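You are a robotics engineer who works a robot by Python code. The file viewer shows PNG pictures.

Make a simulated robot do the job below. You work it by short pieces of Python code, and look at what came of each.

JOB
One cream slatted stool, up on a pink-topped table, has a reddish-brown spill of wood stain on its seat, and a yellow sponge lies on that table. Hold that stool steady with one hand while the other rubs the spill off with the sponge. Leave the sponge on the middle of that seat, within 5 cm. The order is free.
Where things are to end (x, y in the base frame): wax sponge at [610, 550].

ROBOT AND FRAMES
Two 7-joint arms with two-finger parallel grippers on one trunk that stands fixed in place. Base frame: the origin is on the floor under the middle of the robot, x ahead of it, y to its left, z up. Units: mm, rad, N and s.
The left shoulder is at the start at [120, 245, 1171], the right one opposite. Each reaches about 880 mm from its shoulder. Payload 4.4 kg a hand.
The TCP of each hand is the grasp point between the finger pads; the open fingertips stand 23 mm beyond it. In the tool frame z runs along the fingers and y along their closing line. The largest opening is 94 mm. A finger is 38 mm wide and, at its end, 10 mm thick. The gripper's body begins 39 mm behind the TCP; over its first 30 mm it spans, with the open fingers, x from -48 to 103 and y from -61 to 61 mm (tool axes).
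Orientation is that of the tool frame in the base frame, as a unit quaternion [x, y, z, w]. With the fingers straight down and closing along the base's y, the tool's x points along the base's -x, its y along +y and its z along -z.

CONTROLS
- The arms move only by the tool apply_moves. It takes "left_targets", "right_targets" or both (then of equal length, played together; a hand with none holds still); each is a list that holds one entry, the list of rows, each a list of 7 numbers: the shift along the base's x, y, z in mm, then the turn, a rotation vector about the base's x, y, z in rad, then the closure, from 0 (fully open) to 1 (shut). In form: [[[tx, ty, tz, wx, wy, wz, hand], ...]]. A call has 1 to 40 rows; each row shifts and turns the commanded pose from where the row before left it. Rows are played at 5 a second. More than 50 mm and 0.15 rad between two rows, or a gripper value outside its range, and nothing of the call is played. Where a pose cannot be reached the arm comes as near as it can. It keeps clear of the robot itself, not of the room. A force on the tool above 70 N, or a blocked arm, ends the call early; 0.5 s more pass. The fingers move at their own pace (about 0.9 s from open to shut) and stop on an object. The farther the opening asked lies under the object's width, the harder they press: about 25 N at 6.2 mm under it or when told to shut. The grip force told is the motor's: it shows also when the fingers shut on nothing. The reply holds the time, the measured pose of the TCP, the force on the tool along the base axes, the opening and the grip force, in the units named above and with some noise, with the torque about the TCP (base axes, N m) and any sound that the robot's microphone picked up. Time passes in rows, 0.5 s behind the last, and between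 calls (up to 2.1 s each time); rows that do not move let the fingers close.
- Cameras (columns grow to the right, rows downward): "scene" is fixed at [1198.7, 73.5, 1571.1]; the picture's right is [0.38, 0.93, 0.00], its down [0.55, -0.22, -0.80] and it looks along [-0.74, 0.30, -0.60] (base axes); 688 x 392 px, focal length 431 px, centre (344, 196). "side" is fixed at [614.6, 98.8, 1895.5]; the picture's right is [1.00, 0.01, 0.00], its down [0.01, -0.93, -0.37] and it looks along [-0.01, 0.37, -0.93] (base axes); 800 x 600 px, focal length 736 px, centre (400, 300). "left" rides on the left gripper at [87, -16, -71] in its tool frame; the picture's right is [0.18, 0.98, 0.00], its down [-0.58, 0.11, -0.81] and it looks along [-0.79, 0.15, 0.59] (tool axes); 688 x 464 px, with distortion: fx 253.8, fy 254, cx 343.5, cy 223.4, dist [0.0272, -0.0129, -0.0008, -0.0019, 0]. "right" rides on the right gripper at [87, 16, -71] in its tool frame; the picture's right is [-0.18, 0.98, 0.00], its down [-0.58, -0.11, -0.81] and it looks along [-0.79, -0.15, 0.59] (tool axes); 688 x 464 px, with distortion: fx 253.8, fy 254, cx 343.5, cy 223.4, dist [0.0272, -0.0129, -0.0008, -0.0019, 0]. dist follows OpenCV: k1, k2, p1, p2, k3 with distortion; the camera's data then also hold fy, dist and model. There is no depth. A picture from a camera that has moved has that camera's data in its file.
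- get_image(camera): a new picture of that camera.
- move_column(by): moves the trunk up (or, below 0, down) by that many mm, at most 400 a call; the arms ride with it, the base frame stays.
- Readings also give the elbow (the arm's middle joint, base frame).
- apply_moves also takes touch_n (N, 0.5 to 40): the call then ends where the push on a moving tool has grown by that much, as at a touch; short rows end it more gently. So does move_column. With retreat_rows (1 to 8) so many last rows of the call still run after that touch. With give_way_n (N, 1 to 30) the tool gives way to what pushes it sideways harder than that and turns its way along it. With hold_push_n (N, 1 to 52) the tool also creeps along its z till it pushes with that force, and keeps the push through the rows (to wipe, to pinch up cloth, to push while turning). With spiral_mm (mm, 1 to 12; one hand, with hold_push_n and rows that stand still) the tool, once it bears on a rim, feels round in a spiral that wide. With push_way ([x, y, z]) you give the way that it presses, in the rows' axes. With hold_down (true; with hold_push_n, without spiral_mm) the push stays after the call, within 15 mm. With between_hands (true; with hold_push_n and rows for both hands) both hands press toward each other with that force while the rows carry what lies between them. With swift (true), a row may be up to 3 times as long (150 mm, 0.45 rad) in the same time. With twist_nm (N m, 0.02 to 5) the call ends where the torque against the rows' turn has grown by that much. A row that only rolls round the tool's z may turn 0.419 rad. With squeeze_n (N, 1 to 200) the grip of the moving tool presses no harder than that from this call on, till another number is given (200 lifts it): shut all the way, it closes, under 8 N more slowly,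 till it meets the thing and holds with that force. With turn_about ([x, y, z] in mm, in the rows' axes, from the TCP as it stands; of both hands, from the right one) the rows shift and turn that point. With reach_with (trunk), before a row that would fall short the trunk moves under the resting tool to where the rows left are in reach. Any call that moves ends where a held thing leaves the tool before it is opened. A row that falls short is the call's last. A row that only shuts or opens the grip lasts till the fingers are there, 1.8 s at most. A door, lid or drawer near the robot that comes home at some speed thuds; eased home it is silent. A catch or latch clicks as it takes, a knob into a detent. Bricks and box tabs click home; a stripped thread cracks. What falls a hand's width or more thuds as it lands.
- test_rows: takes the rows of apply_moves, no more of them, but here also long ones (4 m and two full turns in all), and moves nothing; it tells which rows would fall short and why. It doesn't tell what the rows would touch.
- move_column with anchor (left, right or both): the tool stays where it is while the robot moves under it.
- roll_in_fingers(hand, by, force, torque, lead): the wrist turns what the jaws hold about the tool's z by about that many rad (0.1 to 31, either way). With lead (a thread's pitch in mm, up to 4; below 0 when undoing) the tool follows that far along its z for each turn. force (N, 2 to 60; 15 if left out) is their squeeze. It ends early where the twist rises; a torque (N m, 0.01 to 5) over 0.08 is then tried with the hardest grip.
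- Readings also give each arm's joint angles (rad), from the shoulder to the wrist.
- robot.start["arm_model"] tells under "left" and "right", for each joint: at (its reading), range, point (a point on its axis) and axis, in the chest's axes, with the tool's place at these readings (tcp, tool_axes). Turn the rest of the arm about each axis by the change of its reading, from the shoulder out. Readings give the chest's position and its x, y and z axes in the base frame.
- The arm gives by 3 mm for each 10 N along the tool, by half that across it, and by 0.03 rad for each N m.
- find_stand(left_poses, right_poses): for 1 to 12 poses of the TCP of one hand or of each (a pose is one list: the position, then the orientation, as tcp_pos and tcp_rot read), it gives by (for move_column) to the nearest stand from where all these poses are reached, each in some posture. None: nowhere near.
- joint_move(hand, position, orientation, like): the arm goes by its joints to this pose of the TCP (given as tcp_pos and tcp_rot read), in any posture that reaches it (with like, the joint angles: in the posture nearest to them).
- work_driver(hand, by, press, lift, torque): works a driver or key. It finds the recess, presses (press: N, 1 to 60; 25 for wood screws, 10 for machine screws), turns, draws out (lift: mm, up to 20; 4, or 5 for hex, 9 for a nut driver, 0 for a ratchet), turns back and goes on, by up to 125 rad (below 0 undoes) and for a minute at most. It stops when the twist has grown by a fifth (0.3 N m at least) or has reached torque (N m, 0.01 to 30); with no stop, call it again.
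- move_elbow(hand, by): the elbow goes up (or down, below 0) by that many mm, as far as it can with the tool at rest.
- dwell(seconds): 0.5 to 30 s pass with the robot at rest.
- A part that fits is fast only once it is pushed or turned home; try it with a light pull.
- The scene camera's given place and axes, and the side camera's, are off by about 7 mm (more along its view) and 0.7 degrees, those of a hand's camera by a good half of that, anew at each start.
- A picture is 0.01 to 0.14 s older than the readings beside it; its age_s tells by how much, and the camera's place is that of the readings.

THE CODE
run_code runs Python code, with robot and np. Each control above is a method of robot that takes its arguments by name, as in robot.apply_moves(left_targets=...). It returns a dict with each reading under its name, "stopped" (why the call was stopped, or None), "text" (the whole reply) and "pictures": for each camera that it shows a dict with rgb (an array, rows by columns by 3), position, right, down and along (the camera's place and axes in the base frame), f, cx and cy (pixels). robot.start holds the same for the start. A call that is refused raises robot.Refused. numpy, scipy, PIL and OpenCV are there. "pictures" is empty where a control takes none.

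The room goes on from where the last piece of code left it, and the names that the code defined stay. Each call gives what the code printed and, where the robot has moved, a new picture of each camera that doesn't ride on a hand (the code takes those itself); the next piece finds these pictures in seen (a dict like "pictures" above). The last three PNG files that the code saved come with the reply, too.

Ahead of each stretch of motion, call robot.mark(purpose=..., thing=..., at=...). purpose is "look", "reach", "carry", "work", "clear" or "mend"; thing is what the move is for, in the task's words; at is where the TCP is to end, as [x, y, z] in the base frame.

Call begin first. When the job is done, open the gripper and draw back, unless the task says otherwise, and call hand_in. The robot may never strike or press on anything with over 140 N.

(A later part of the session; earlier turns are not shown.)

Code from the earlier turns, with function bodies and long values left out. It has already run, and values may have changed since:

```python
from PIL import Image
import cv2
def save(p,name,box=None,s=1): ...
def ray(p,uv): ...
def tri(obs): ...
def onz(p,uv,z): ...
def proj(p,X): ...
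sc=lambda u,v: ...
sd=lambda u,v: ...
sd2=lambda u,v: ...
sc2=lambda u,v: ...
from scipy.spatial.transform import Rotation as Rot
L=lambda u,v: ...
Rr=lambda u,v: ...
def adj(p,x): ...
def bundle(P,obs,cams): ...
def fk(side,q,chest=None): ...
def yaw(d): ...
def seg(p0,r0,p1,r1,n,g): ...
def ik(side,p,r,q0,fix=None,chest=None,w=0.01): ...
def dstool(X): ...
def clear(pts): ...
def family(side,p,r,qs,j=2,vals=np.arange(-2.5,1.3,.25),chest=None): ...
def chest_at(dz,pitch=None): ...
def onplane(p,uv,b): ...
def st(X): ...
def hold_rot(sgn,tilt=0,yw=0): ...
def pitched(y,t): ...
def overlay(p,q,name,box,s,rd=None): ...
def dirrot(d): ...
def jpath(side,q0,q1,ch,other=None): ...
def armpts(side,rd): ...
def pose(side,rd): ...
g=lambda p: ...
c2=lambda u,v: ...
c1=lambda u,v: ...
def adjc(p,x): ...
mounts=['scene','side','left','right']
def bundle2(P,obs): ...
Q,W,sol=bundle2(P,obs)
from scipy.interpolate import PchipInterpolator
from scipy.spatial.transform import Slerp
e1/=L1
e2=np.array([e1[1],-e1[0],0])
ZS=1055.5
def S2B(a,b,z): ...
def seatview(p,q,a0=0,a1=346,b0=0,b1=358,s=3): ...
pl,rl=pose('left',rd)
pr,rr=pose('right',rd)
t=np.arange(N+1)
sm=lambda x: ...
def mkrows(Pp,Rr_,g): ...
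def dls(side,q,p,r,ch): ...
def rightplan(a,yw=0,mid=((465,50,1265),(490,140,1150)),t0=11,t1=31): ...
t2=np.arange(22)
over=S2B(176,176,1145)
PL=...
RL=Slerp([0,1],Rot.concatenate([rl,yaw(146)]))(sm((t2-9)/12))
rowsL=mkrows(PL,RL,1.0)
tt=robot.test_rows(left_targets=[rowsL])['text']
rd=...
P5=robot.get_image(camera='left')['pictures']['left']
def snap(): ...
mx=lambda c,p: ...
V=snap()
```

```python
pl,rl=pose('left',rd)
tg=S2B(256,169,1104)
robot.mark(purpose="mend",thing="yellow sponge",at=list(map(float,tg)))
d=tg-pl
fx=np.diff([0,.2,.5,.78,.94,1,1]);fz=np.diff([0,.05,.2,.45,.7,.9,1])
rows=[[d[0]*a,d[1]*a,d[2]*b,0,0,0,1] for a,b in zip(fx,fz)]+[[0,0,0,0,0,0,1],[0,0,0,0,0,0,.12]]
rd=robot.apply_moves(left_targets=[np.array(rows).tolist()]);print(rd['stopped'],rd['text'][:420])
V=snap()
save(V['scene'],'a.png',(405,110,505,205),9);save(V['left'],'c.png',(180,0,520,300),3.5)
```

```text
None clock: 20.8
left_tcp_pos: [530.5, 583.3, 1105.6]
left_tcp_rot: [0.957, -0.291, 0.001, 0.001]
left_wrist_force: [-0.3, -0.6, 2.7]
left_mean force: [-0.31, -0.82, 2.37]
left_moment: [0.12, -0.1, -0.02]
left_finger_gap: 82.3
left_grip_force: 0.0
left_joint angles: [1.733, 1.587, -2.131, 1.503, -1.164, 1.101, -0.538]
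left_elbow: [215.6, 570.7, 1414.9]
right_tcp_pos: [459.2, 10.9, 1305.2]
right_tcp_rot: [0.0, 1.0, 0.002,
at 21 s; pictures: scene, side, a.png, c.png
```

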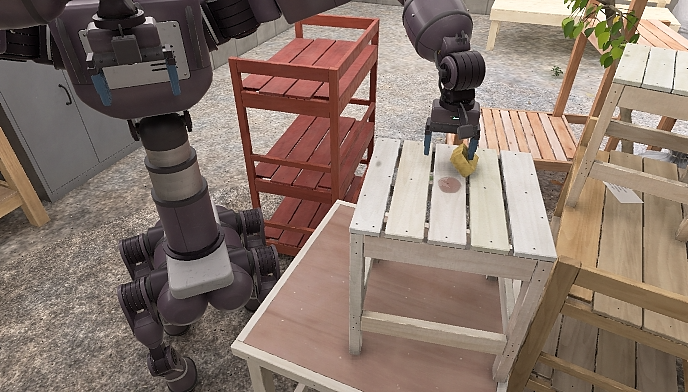

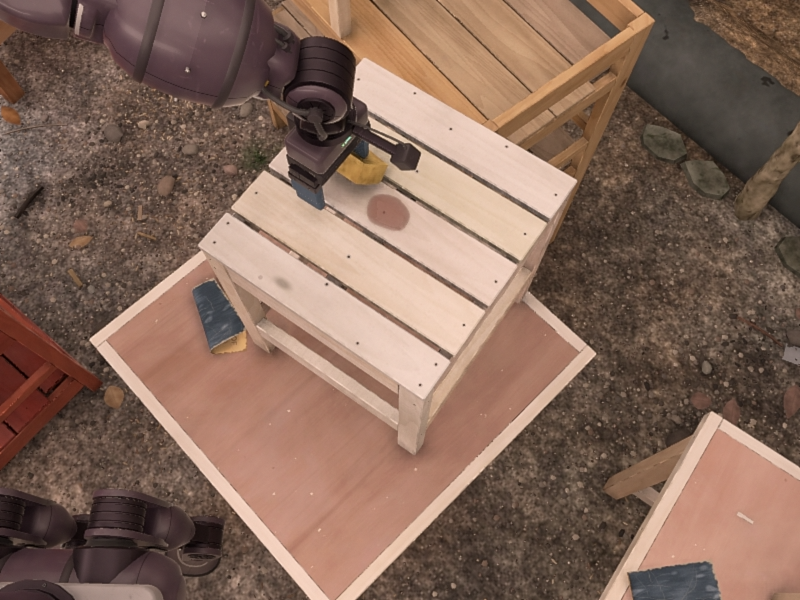

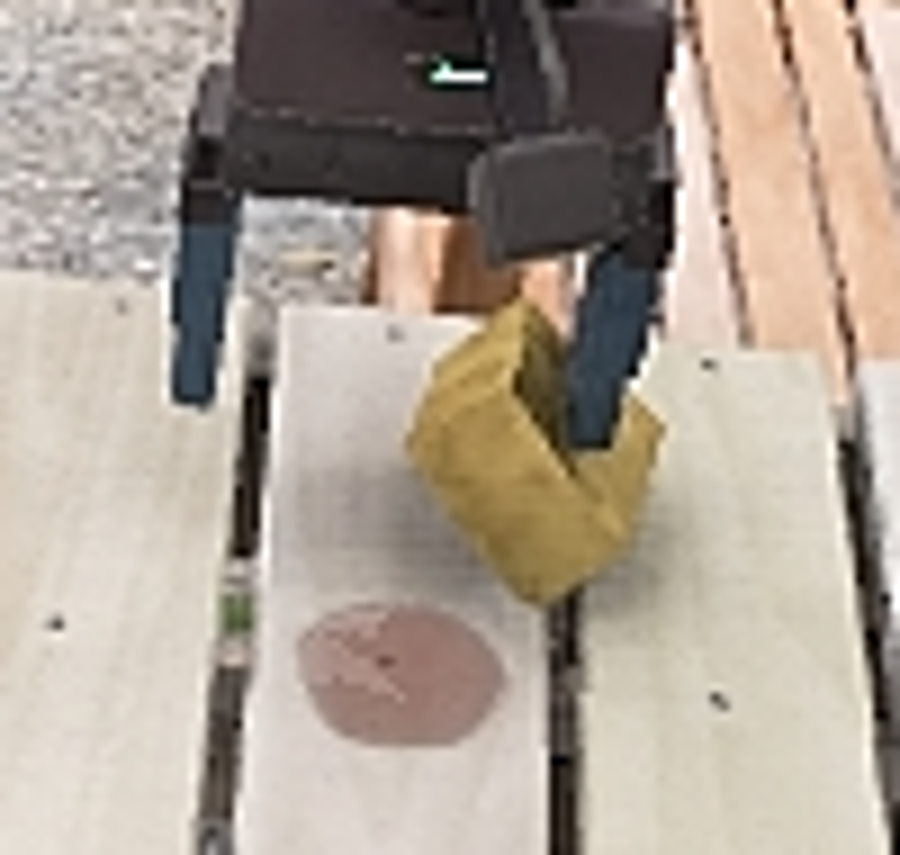

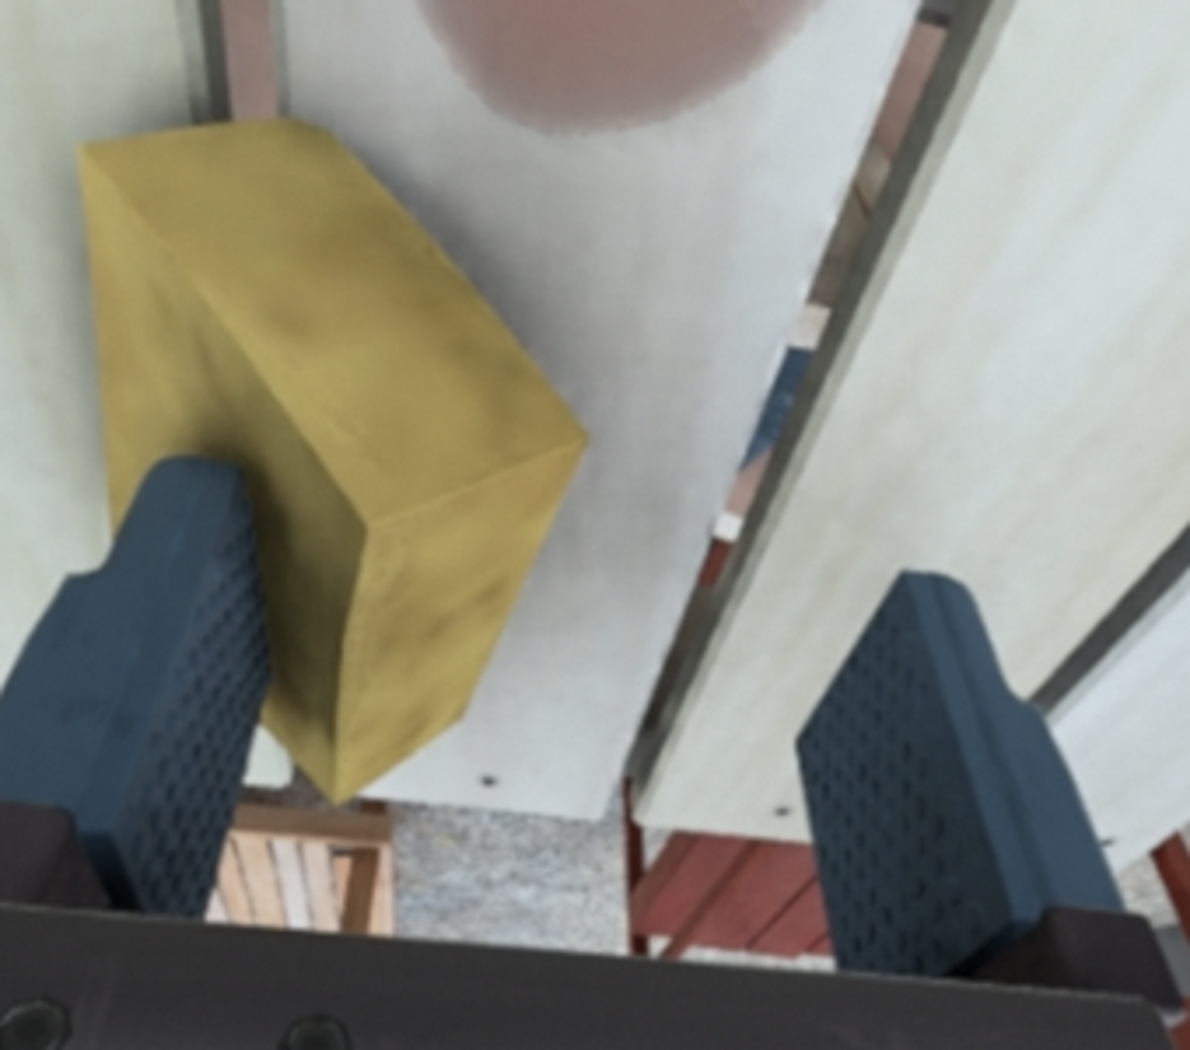

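```python
pl,rl=pose('left',rd)
robot.mark(purpose="mend",thing="yellow sponge",at=list(map(float,pl-18*e2+[0,0,12])))
rows=[[*(-e2*b+[0,0,z]),0,0,0,.12] for b,z in((5,2),(6,3),(5,3),(2,4))]
rd=robot.apply_moves(left_targets=[np.array(rows).tolist()]);print(rd['stopped'],rd['text'][:420])
V=snap()
save(V['scene'],'a.png',(405,110,505,205),9);save(V['left'],'c.png',(180,0,520,300),3.5)
```

```text
None clock: 22.0
left_tcp_pos: [521.5, 568.6, 1115.9]
left_tcp_rot: [0.957, -0.29, 0.0, 0.002]
left_wrist_force: [-0.5, 0.2, 0.1]
left_moment: [-0.04, 0.02, -0.02]
left_finger_gap: 82.4
left_grip_force: 0.1
left_joint angles: [1.768, 1.621, -2.126, 1.576, -1.199, 1.124, -0.482]
left_elbow: [203.2, 575.6, 1415.8]
right_tcp_pos: [459.3, 11.1, 1305.3]
right_tcp_rot: [0.0, 1.0, 0.002, 0.001]
right_wrist_force: [-0.3, 0.3, -0.
at 22 s; pictures: scene, side, a.png, c.png
```

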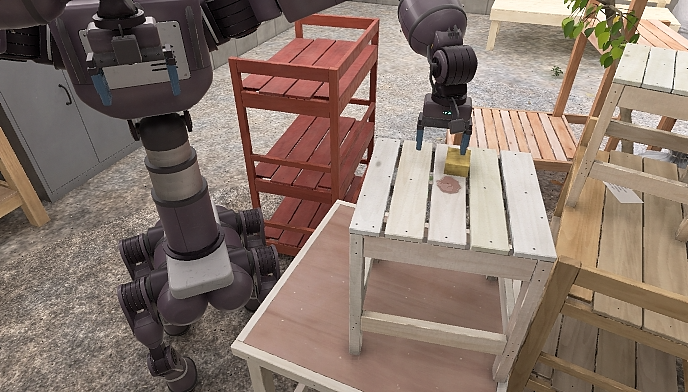

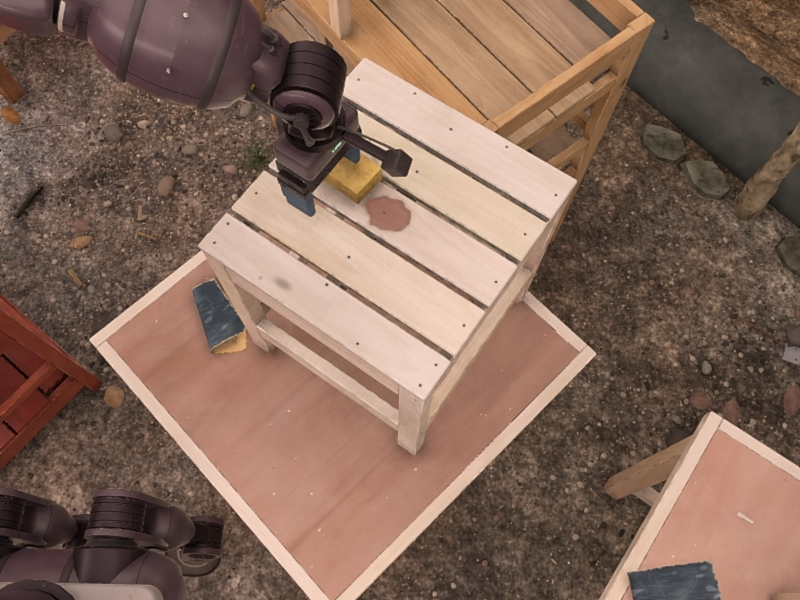

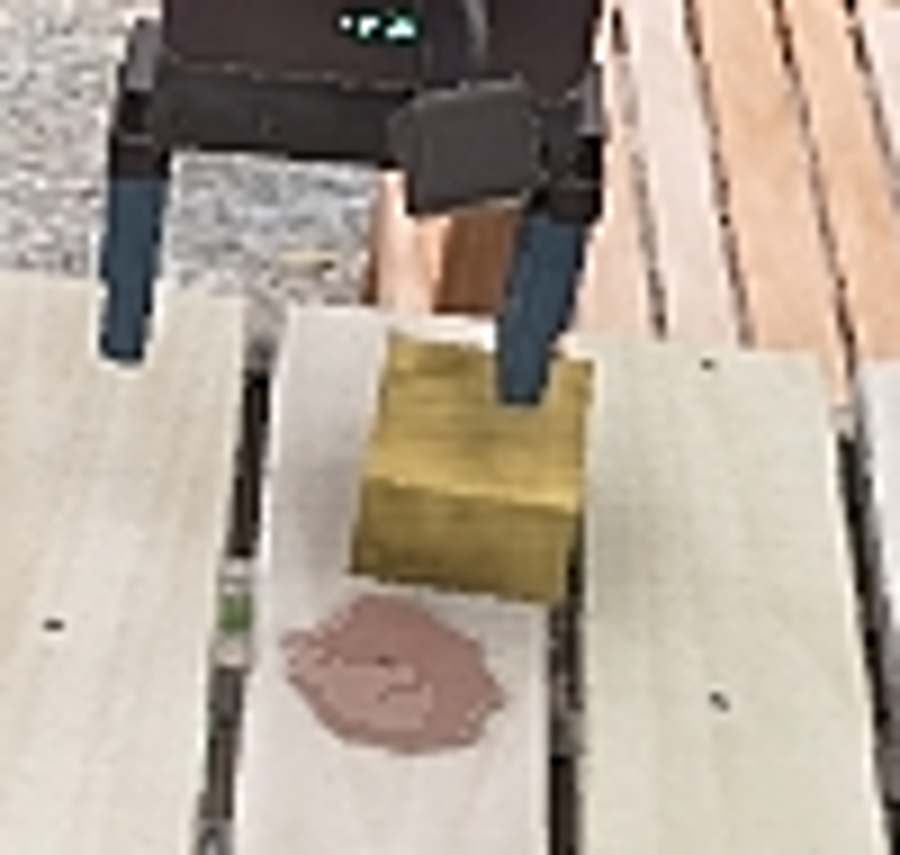

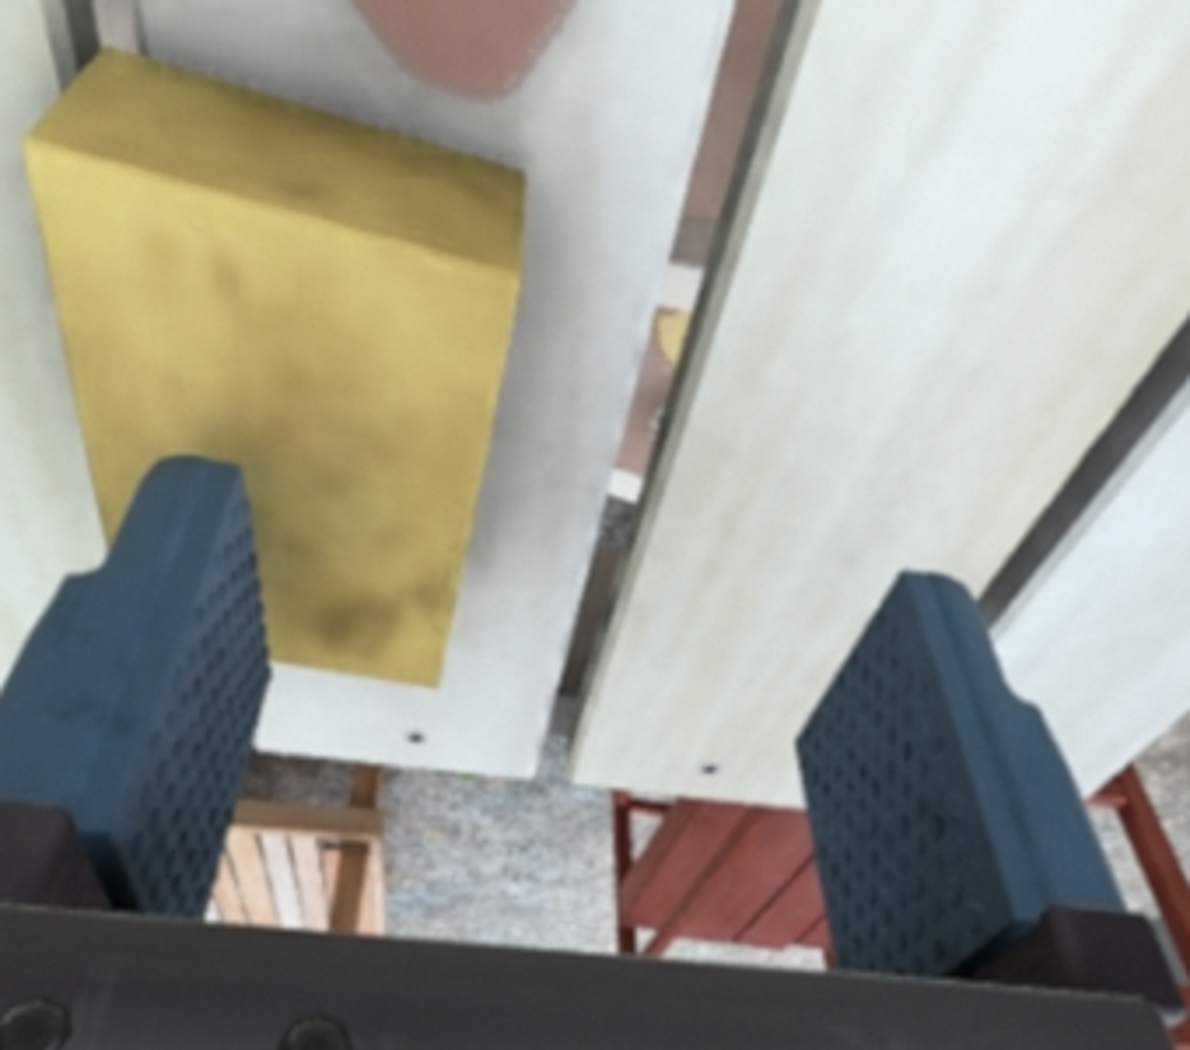

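```python
ql_=mx('left',V['left']);qs_=mx('scene',V['scene'])
cl=lambda u,v:(180+u/3.5-.5,v/3.5-.5);cs=lambda u,v:(405+u/9,110+v/9)
top=[st(onz(ql_,cl(*uv),ZS+25.5)) for uv in((25,139),(519,273),(439,687))];print(top,[st(onz(ql_,cl(*uv),ZS)) for uv in((105,47),(526,172))])
print([st(tri([(ql_,cl(*a)),(qs_,cs(*b))])[0]) for a,b in(((25,139),(580,507)),((519,273),(360,478)),((439,687),(391,336)),((105,47),(560,606)),((526,172),(350,572)))])
print(st(pose('left',rd)[0]))
robot.mark(purpose="reach",thing="cream slatted stool",at=list(map(float,S2B(80,8,1021))))
rd=robot.move_column(by=-120,anchor='left');print(rd['stopped'],rd['text'])
pl,rl=pose('left',rd);pr,rr=pose('right',rd);print(st(pl))
def rightplan(a,n=15):
    hr=hold_rot(1);pre=S2B(a,-50,1021);t=np.arange(n+1)/n;s=0.5*t+0.5*sm(t)
    c1_=pr+(pre-pr)*.3;c2_=pre-90*e2
    PR=((1-s)**3)[:,None]*pr+(3*s*(1-s)**2)[:,None]*c1_+(3*s*s*(1-s))[:,None]*c2_+(s**3)[:,None]*pre
    RR=Slerp([0,1],Rot.concatenate([rr,hr]))(np.clip(s,0,1))
    return PR,RR,mkrows(PR,RR,0.0)
for a in(80,100):
    PR,RR,rowsR=rightplan(a)
    print(np.linalg.norm(np.array(rowsR)[:,3:6],axis=1).max(),robot.test_rows(right_targets=[rowsR+[[*(e2*11),0,0,0,0]]*7])['text'])
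PR,RR,rowsR=rightplan(80);qR=np.array(rd['right_joint angles'])
for i in range(1,16):
    qR=dls('right',qR,PR[i],RR[i],rd)
    if i%2:print(PR[i].round(),dstool(PR[i]).round(),qR.round(2),fk('right',qR,rd)[2][3].round())
```

```text
[array([ 212.7,  212.2, 1081. ]), array([ 215.8,  161.8, 1081. ]), array([ 287. ,  166.2, 1081. ])] [array([ 212. ,  211.7, 1055.5]), array([ 215.2,  161.8, 1055.5])]
[array([ 212.4,  212.2, 1082.1]), array([ 215.3,  162. , 1082.1]), array([ 288.4,  167.3, 1079.4]), array([ 212.5,  212.3, 1054.3]), array([ 215. ,  162.6, 1055.9])]
[ 255.   149.5 1115.9]
None clock: 24.5
left_tcp_pos: [519.6, 567.3, 1118.1]
left_tcp_rot: [0.957, -0.29, 0.001, 0.002]
left_wrist_force: [-0.5, -0.2, -0.8]
left_moment: [0.0, -0.03, 0.01]
left_finger_gap: 82.4
left_grip_force: 0.1
left_joint angles: [2.238, 1.984, -1.939, 1.763, -1.319, 1.545, -0.417]
left_elbow: [173.0, 598.8, 1280.0]
right_tcp_pos: [458.3, 12.6, 1186.2]
right_tcp_rot: [0.0, 1.0, 0.002, 0.003]
right_wrist_force: [0.4, 1.0, 0.5]
right_moment: [0.03, -0.01, 0.03]
right_finger_gap: 93.8
right_grip_force: 0.0
right_joint angles: [1.888, 0.695, -0.904, 2.054, -1.272, 1.864, -1.306]
right_elbow: [516.1, -312.6, 1238.8]
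trunk travel left (down, up): [-175.0, 214.0]
chest position: [104.0, -0.3, 1166.4]
chest axes: [[0.9577, 0.0001, -0.2878], [-0.0001, 1.0, 0.0001], [0.2878, -0.0001, 0.9577]]
[ 255.9  147.4 1118.1]
0.13743201044783543 right hand would fall short: row 12, 13, 14, 15 (row 12: joint 5 at its end (1 is at the shoulder); short by 15.0 mm and 0.087 rad; another posture of the arm reaches the last pose; with reach_with the robot looks for a place from which the rows are in reach)
0.13743201044783543 right hand would fall short: row 12, 13, 14, 15 (row 12: joint 5 at its end (1 is at the shoulder); short by 21.0 mm and 0.105 rad; another posture of the arm reaches the last pose; with reach_with the robot looks for a place from which the rows are in reach)
[ 462.   23. 1180.] [358.] [ 1.87  0.68 -0.9   2.06 -1.33  1.82 -1.29] [ 516. -311. 1231.]
[ 471.   55. 1160.] [322.] [ 1.82  0.65 -0.91  2.07 -1.49  1.67 -1.25] [ 519. -305. 1207.]
[ 482.   99. 1129.] [272.] [ 1.73  0.59 -0.94  2.09 -1.74  1.49 -1.16] [ 522. -294. 1169.]
[ 495.  151. 1094.] [215.] [ 1.63  0.51 -1.    2.08 -2.08  1.29 -1.05] [ 520. -275. 1118.]
[ 510.  203. 1060.] [160.] [ 1.5   0.39 -1.06  2.01 -2.47  1.11 -0.93] [ 507. -249. 1057.]
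[ 526.  249. 1036.] [113.] [ 1.36  0.26 -1.07  1.89 -2.83  0.93 -0.83] [ 480. -218.  994.]
[ 542.  284. 1024.] [75.] [ 1.1   0.03 -0.9   1.75 -2.86  0.77 -1.01] [ 406. -166.  906.]
[ 555.  305. 1021.] [50.] [ 0.77 -0.34 -0.61  1.61 -2.86  0.59 -1.67] [278. -71. 858.]
at 25 s; pictures: scene, side
```

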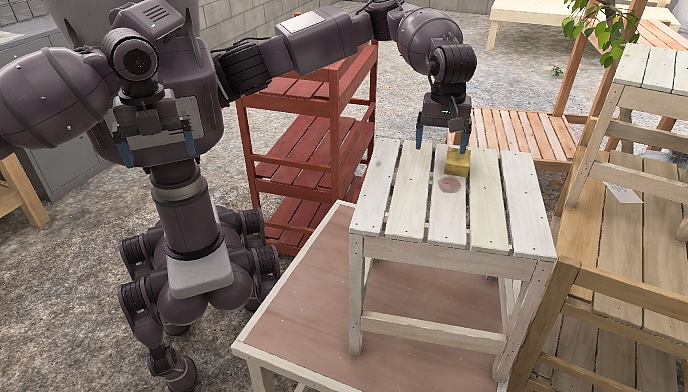

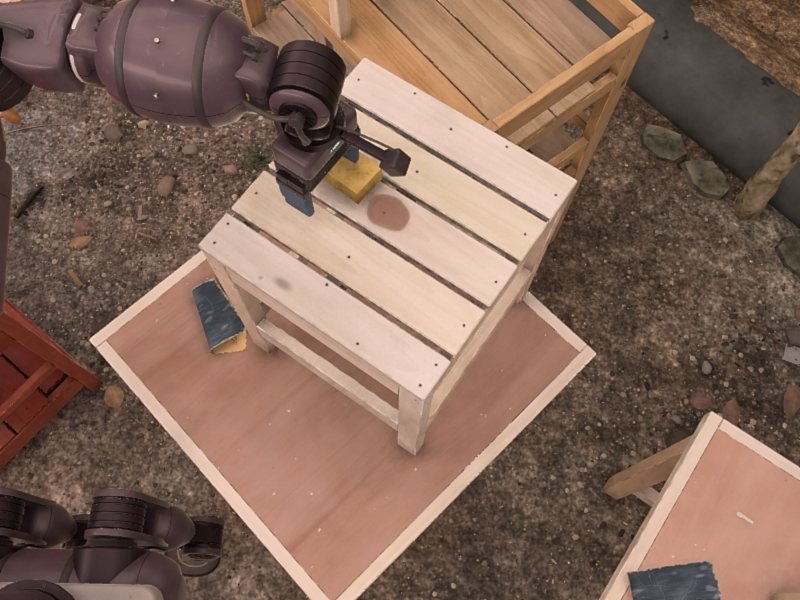

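```python
qr0=np.array(rd['right_joint angles'])
for b in(-55,8):
    print(b);family('right',S2B(80,b,1021),hold_rot(1),[1.8,.1,-1.6,1.4,-.5,-.7,-2.4],vals=[-2.2,-2,-1.8,-1.6,-1.4,-1.2],chest=rd)
q1,e=ik('right',S2B(80,-58,1021),hold_rot(1),np.array([1.8,.1,-1.7,1.4,-.5,-.7,-2.4]),fix=(2,-1.65),chest=rd);print(q1,e)
jpath('right',qr0,q1,rd,armpts('left',rd))
```

```text
-55
[ 2.39  0.   -2.2   1.64 -0.23 -1.13 -1.93] [ 445.  -34. 1304.] [465.0, 217.0]
[ 2.19  0.13 -2.    1.65 -0.32 -1.06 -2.21] [ 488.  -87. 1256.] [467.0, 217.0]
[ 1.98  0.2  -1.8   1.66 -0.37 -0.97 -2.48] [ 511. -130. 1194.] [474.0, 217.0]
[ 1.78  0.23 -1.6   1.66 -0.4  -0.89 -2.75] [ 515. -160. 1126.] [486.0, 217.0]
8
[ 2.35 -0.09 -2.2   1.38 -0.23 -0.96 -1.9 ] [ 438.  -11. 1274.] [436.0, 154.0]
[ 2.17  0.01 -2.    1.38 -0.31 -0.9  -2.16] [ 474.  -52. 1236.] [434.0, 154.0]
[ 2.    0.08 -1.8   1.39 -0.37 -0.83 -2.41] [ 495.  -86. 1186.] [438.0, 154.0]
[ 1.82  0.1  -1.6   1.39 -0.41 -0.76 -2.67] [ 501. -111. 1130.] [445.0, 154.0]
[ 1.64  0.09 -1.4   1.39 -0.41 -0.68 -2.95] [ 493. -124. 1070.] [455.0, 154.0]
[ 1.826  0.232 -1.65   1.669 -0.396 -0.913 -2.689] 3.050010409337425e-07
0.0 [ 458.   11. 1186.] [ 0.01  0.   -1.  ] [ 514. -314. 1238.] [656.0, 455.0] 319.0 381.0
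0.1 [ 435.   63. 1164.] [-0.2   0.18 -0.96] [ 519. -298. 1229.] [638.0, 418.0] 288.0 334.0
0.2 [ 414.  112. 1151.] [-0.37  0.35 -0.86] [ 522. -281. 1220.] [619.0, 382.0] 261.0 294.0
0.3 [ 400.  159. 1144.] [-0.49  0.51 -0.7 ] [ 524. -265. 1210.] [601.0, 348.0] 238.0 265.0
0.4 [ 397.  203. 1141.] [-0.53  0.67 -0.52] [ 526. -249. 1201.] [583.0, 315.0] 216.0 254.0
0.5 [ 405.  242. 1135.] [-0.48  0.8  -0.35] [ 527. -233. 1191.] [565.0, 286.0] 193.0 261.0
0.6 [ 424.  275. 1125.] [-0.35  0.91 -0.2 ] [ 526. -217. 1182.] [548.0, 260.0] 156.0 282.0
0.7 [ 452.  299. 1108.] [-0.16  0.98 -0.09] [ 525. -201. 1172.] [531.0, 240.0] 110.0 278.0
0.8 [ 485.  311. 1084.] [ 0.07  1.   -0.03] [ 523. -186. 1162.] [515.0, 227.0] 71.0 261.0
0.9 [ 519.  312. 1054.] [ 0.32  0.95 -0.  ] [ 520. -170. 1153.] [500.0, 221.0] 45.0 264.0
1.0 [ 551.  299. 1021.] [0.56 0.83 0.  ] [ 516. -156. 1144.] [485.0, 220.0] 35.0 287.0
at 25 s; pictures: none, as the robot has not moved
```

```python
pre=S2B(80,-58,1021)
q1,e=ik('right',pre,hold_rot(1),np.array([1.8,.1,-1.7,1.4,-.5,-.7,-2.4]),fix=(2,-1.8),chest=rd)
robot.mark(purpose="reach",thing="cream slatted stool",at=list(map(float,S2B(80,8,1021))))
rd=robot.joint_move(hand='right',position=list(map(float,pre)),orientation=list(hold_rot(1).as_quat()),like=list(q1));print(rd['stopped'],rd['text'])
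pr,rr=pose('right',rd);print(st(pr),(rr*hold_rot(1).inv()).as_rotvec())
print(robot.test_rows(right_targets=[[[*(e2*11),0,0,0,0]]*7])['text'])
V=snap();qr_=mx('right',V['right'])
im=np.array(Image.fromarray(V['right']['rgb']).resize((1376,928),Image.BICUBIC))
for z,b in((ZS,0),(986,2)):
    for a in range(0,200,10):
        uv=(proj(qr_,S2B(a,b,z))+.5)*2;cv2.circle(im,tuple(int(x) for x in uv),2,(255,0,0),-1)
Image.fromarray(im).save('a.png')
save(V['scene'],'b.png',(280,180,420,300),7)
```

```text
None clock: 29.5
left_tcp_pos: [520.8, 569.4, 1115.7]
left_tcp_rot: [0.957, -0.291, 0.0, 0.004]
left_wrist_force: [0.2, 0.6, -0.2]
left_moment: [0.01, -0.01, 0.02]
left_finger_gap: 82.4
left_grip_force: 0.1
left_joint angles: [2.238, 1.984, -1.937, 1.763, -1.319, 1.546, -0.419]
left_elbow: [178.3, 596.2, 1279.3]
right_tcp_pos: [549.6, 298.2, 1021.0]
right_tcp_rot: [0.207, 0.678, 0.676, 0.204]
right_wrist_force: [0.5, -0.7, 0.1]
right_moment: [-0.01, -0.03, 0.02]
right_finger_gap: 93.8
right_grip_force: 0.1
right_joint angles: [1.979, 0.211, -1.792, 1.674, -0.374, -0.976, -2.496]
right_elbow: [512.7, -133.6, 1192.9]
trunk travel left (down, up): [-175.0, 214.0]
chest position: [105.4, 0.2, 1166.0]
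chest axes: [[0.9567, -0.0001, -0.2911], [0.0, 1.0, -0.0003], [0.2911, 0.0002, 0.9567]]
[  80.8  -59.2 1021. ] [-0.001  0.005  0.003]
every row is in reach
at 29 s; pictures: scene, side, a.png, b.png
```

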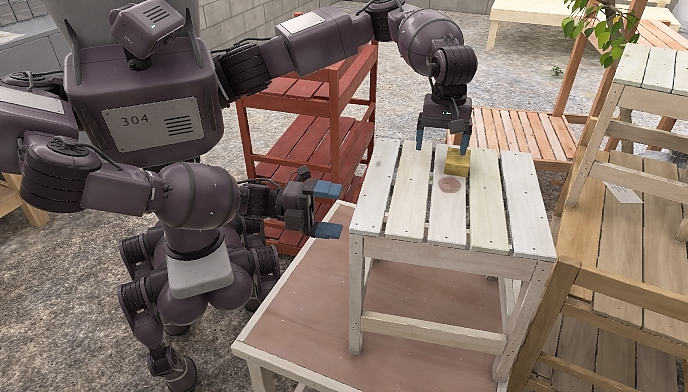

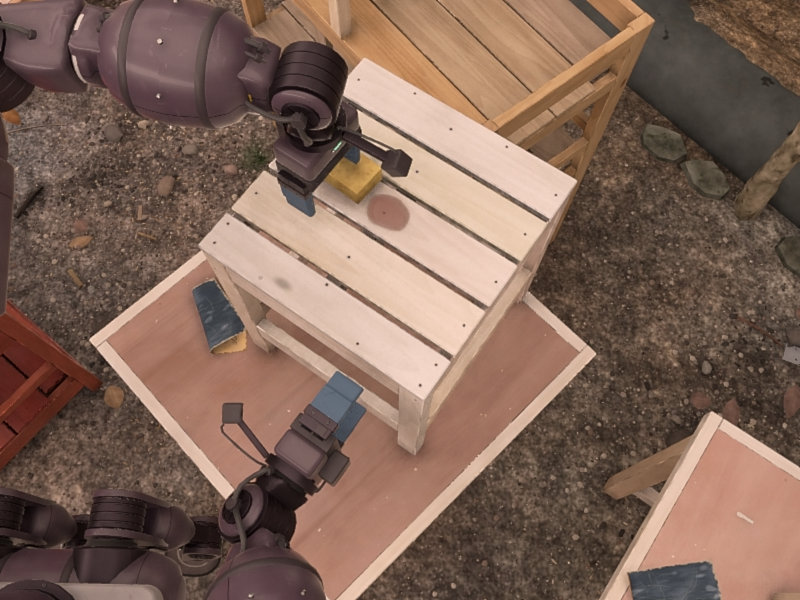

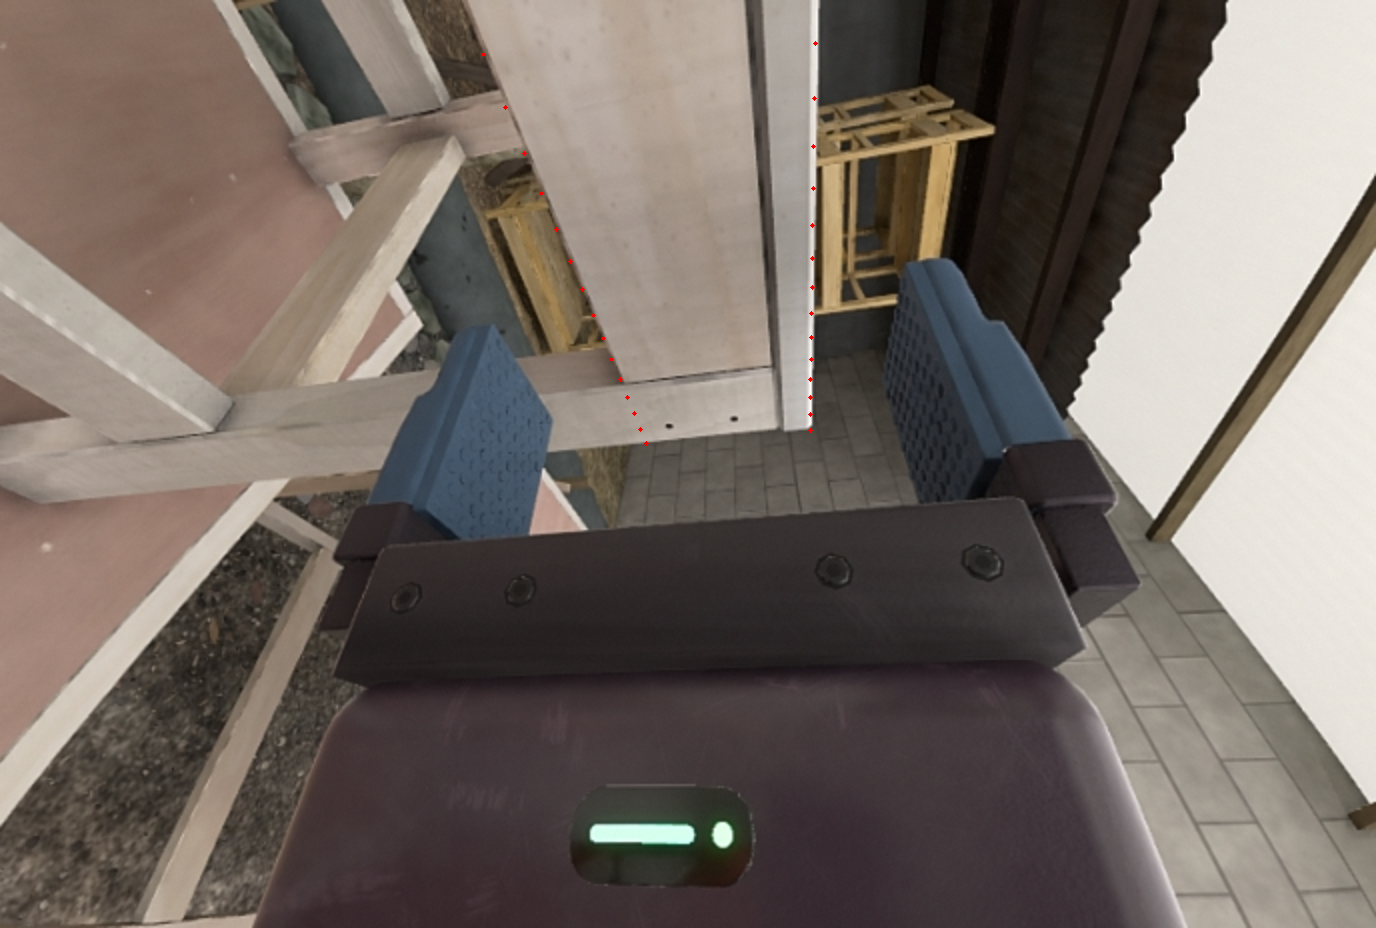

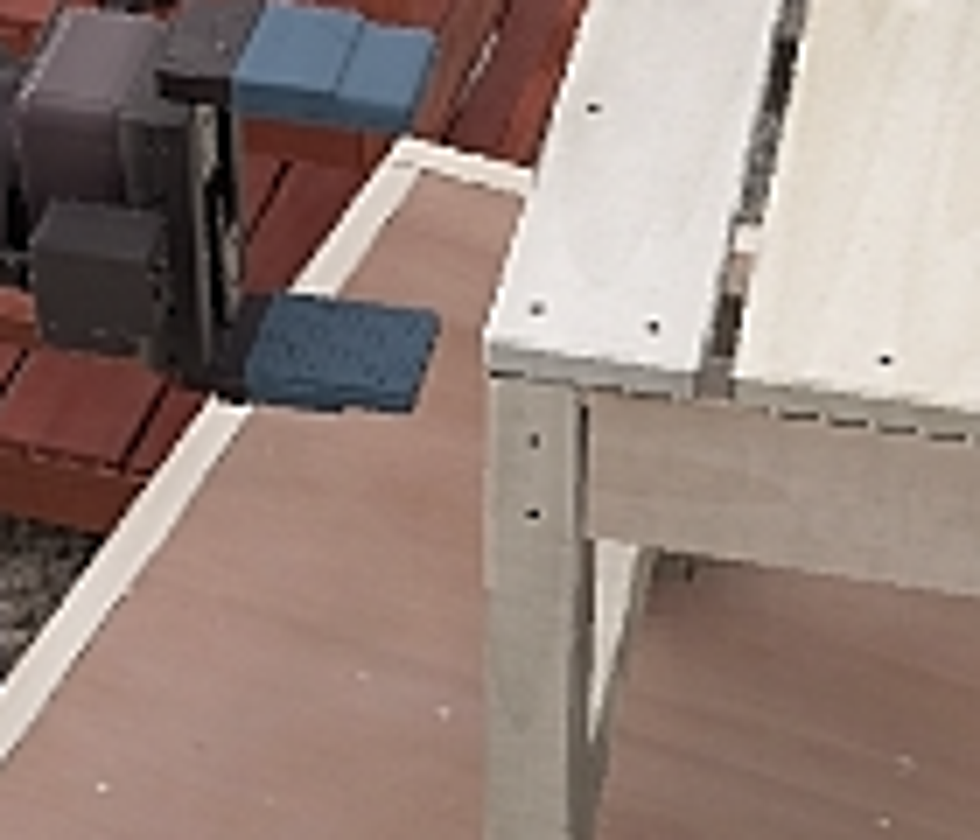

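```python
pl,rl=pose('left',rd);pr,rr=pose('right',rd)
gl=S2B(250.3,189.2,1086);gr=S2B(80,9,1020.7)
dl=gl-pl;dr=gr-pr;wl=(yaw(142.6)*rl.inv()).as_rotvec()
fx=np.diff([0,.3,.7,.95,1,1,1,1,1,1,1,1]);fz=np.diff([0,0,.05,.25,.6,.88,1,1,1,1,1,1]);fr=np.diff([0,.14,.38,.62,.82,.95,1,1,1,1,1,1])
gL=[.12]*4+[.2,.25,.35,.5,.66,.66,.66];gR=[0]*5+[.1,.18,.24,.34,.4,.4]
rowsL=np.array([[dl[0]*a,dl[1]*a,dl[2]*b,0,0,wl[2]*a,g_] for a,b,g_ in zip(fx,fz,gL)]).tolist()
rowsR=np.array([[*(dr*a),0,0,0,g_] for a,g_ in zip(fr,gR)]).tolist()
robot.mark(purpose="reach",thing="cream slatted stool and yellow sponge",at=list(map(float,gr)))
rd=robot.apply_moves(left_targets=[rowsL],right_targets=[rowsR])
def rep(rd):
    print('stopped',rd['stopped'],'t',rd['clock'])
    for s in('left','right'):print(s,st(pose(s,rd)[0]),'F',rd[s+'_wrist_force'],rd.get(s+'_mean force'),'M',rd[s+'_moment'],'gap',rd[s+'_finger_gap'],rd[s+'_grip_force'])
    print({k:v for k,v in rd.items() if not k.startswith(('left_','right_','chest','trunk')) and k not in('text','pictures','clock','stopped')})
rep(rd)
V=snap();save(V['scene'],'a.png',(405,110,505,205),9);save(V['left'],'c.png',(180,0,520,300),3.5)
```

```text
stopped stopped in row 11 (left hand): the held thing left the tool; the commanded pose is now the measured one t 32.9
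left [ 249.1  187.6 1087.1] F [-0.2, 0.2, 3.6] [-0.12, -0.01, 0.95] M [-0.01, -0.01, 0.03] gap 26.2 10.5
right [  81.5   11.  1020.9] F [0.2, 0.5, -1.2] [-0.76, 0.32, -1.43] M [0.11, -0.04, 0.1] gap 70.9 23.4
{"left joints allow a turn about the tool's z of": [2.269, -3.491], "right joints allow a turn about the tool's z of": [2.094, 0.0], 'stopped in row 11 (left hand)': 'the held thing left the tool; the commanded pose is now the measured one'}
at 33 s; pictures: scene, side, a.png, c.png
```

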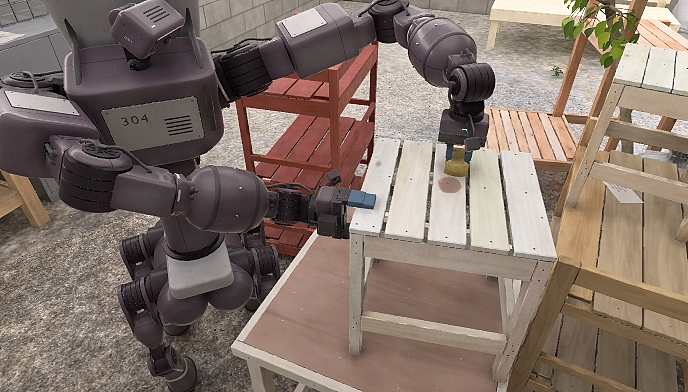

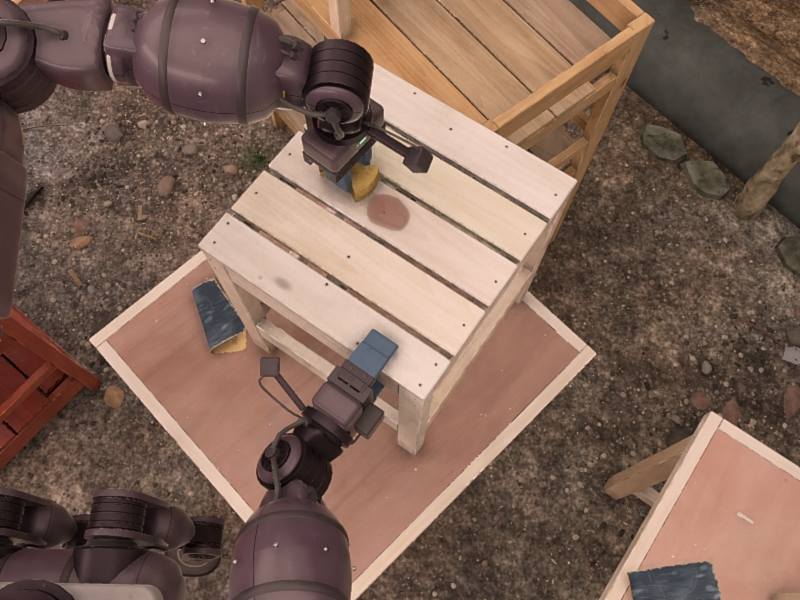

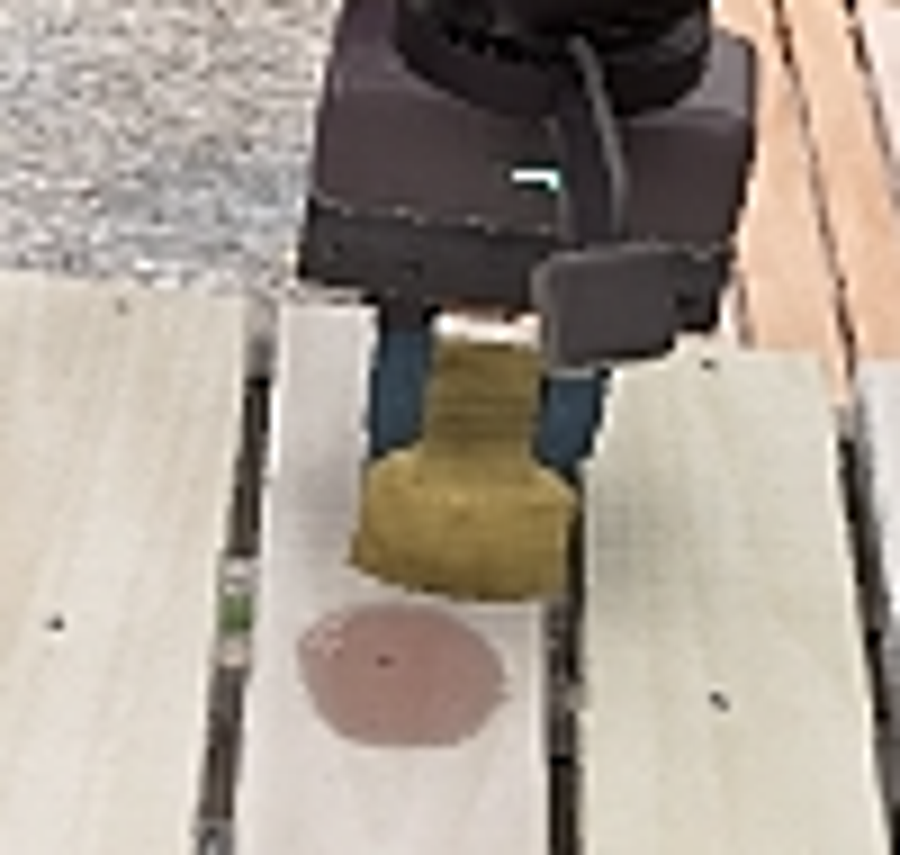

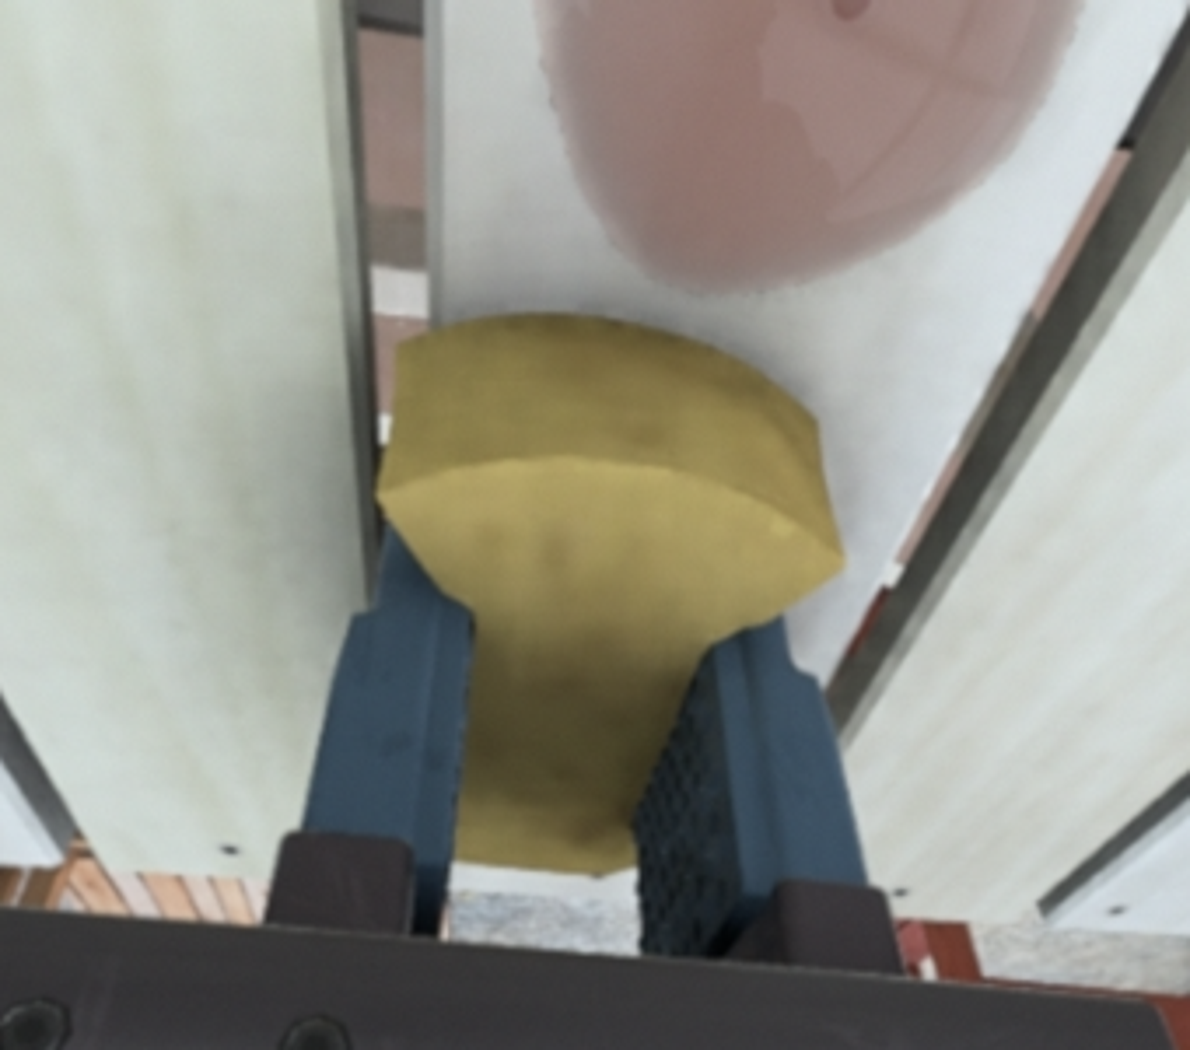

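```python
robot.mark(purpose="work",thing="cream slatted stool",at=list(map(float,pose('right',rd)[0])))
rd=robot.apply_moves(right_targets=[[[0,0,0,0,0,0,.4]]*4],hold_push_n=8,push_way=[0,0,-1],hold_down=True);rep(rd)
def strokes(a0,b0,legs):
    pts=[(a0,b0)]
    for a1,b1,n in legs:
        for i in range(1,n+1):
            s=(1-np.cos(np.pi*i/n))/2;pts.append((a0+(a1-a0)*s,b0+(b1-b0)*min(1,i/2)))
        a0,b0=a1,b1
    return [[*map(float,da*e1+db*e2),0,0,0,.66] for da,db in np.diff(pts,axis=0)]
if rd['stopped'] is None and rd['left_finger_gap']>20:
    a0,b0,_=st(pose('left',rd)[0])
    robot.mark(purpose="work",thing="spill of wood stain",at=list(map(float,S2B(176,175,1085))))
    rows=strokes(a0,b0,[(125,186,7),(228,164,6),(125,175,6),(250,175,7)])
    for r_ in rows[:7]:r_[5]=float(np.radians(3.4)/7)
    rd=robot.apply_moves(left_targets=[rows],hold_push_n=6);rep(rd)
V=snap();save(V['scene'],'a.png',(405,120,505,225),9);save(V['left'],'c.png',(180,0,520,300),3.5)
Image.fromarray(seatview(V['side'],mx('side',V['side']))[0]).save('b.png')
```

```text
stopped None t 33.9
left [ 250.2  188.1 1086.9] F [0.4, -0.4, 1.2] [0.21, -0.02, 0.72] M [0.03, -0.04, 0.02] gap 34.2 7.1
right [  81.1   10.8 1020.6] F [-1.0, -1.1, 12.6] [-0.49, -0.61, 7.53] M [-0.02, 0.01, 0.16] gap 70.9 23.6
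{"right joints allow a turn about the tool's z of": [2.094, 0.0]}
stopped None t 39.6
left [ 247.4  174.8 1081.5] F [2.2, -1.6, 5.5] None M [-0.09, -0.05, 0.0] gap 34.1 6.9
right [  81.2   10.7 1020.6] F [-0.4, 0.6, 9.7] None M [-0.07, 0.14, 0.09] gap 70.9 23.7
{"left joints allow a turn about the tool's z of": [2.443, -3.491]}
at 40 s; pictures: scene, side, a.png, c.png, b.png
```

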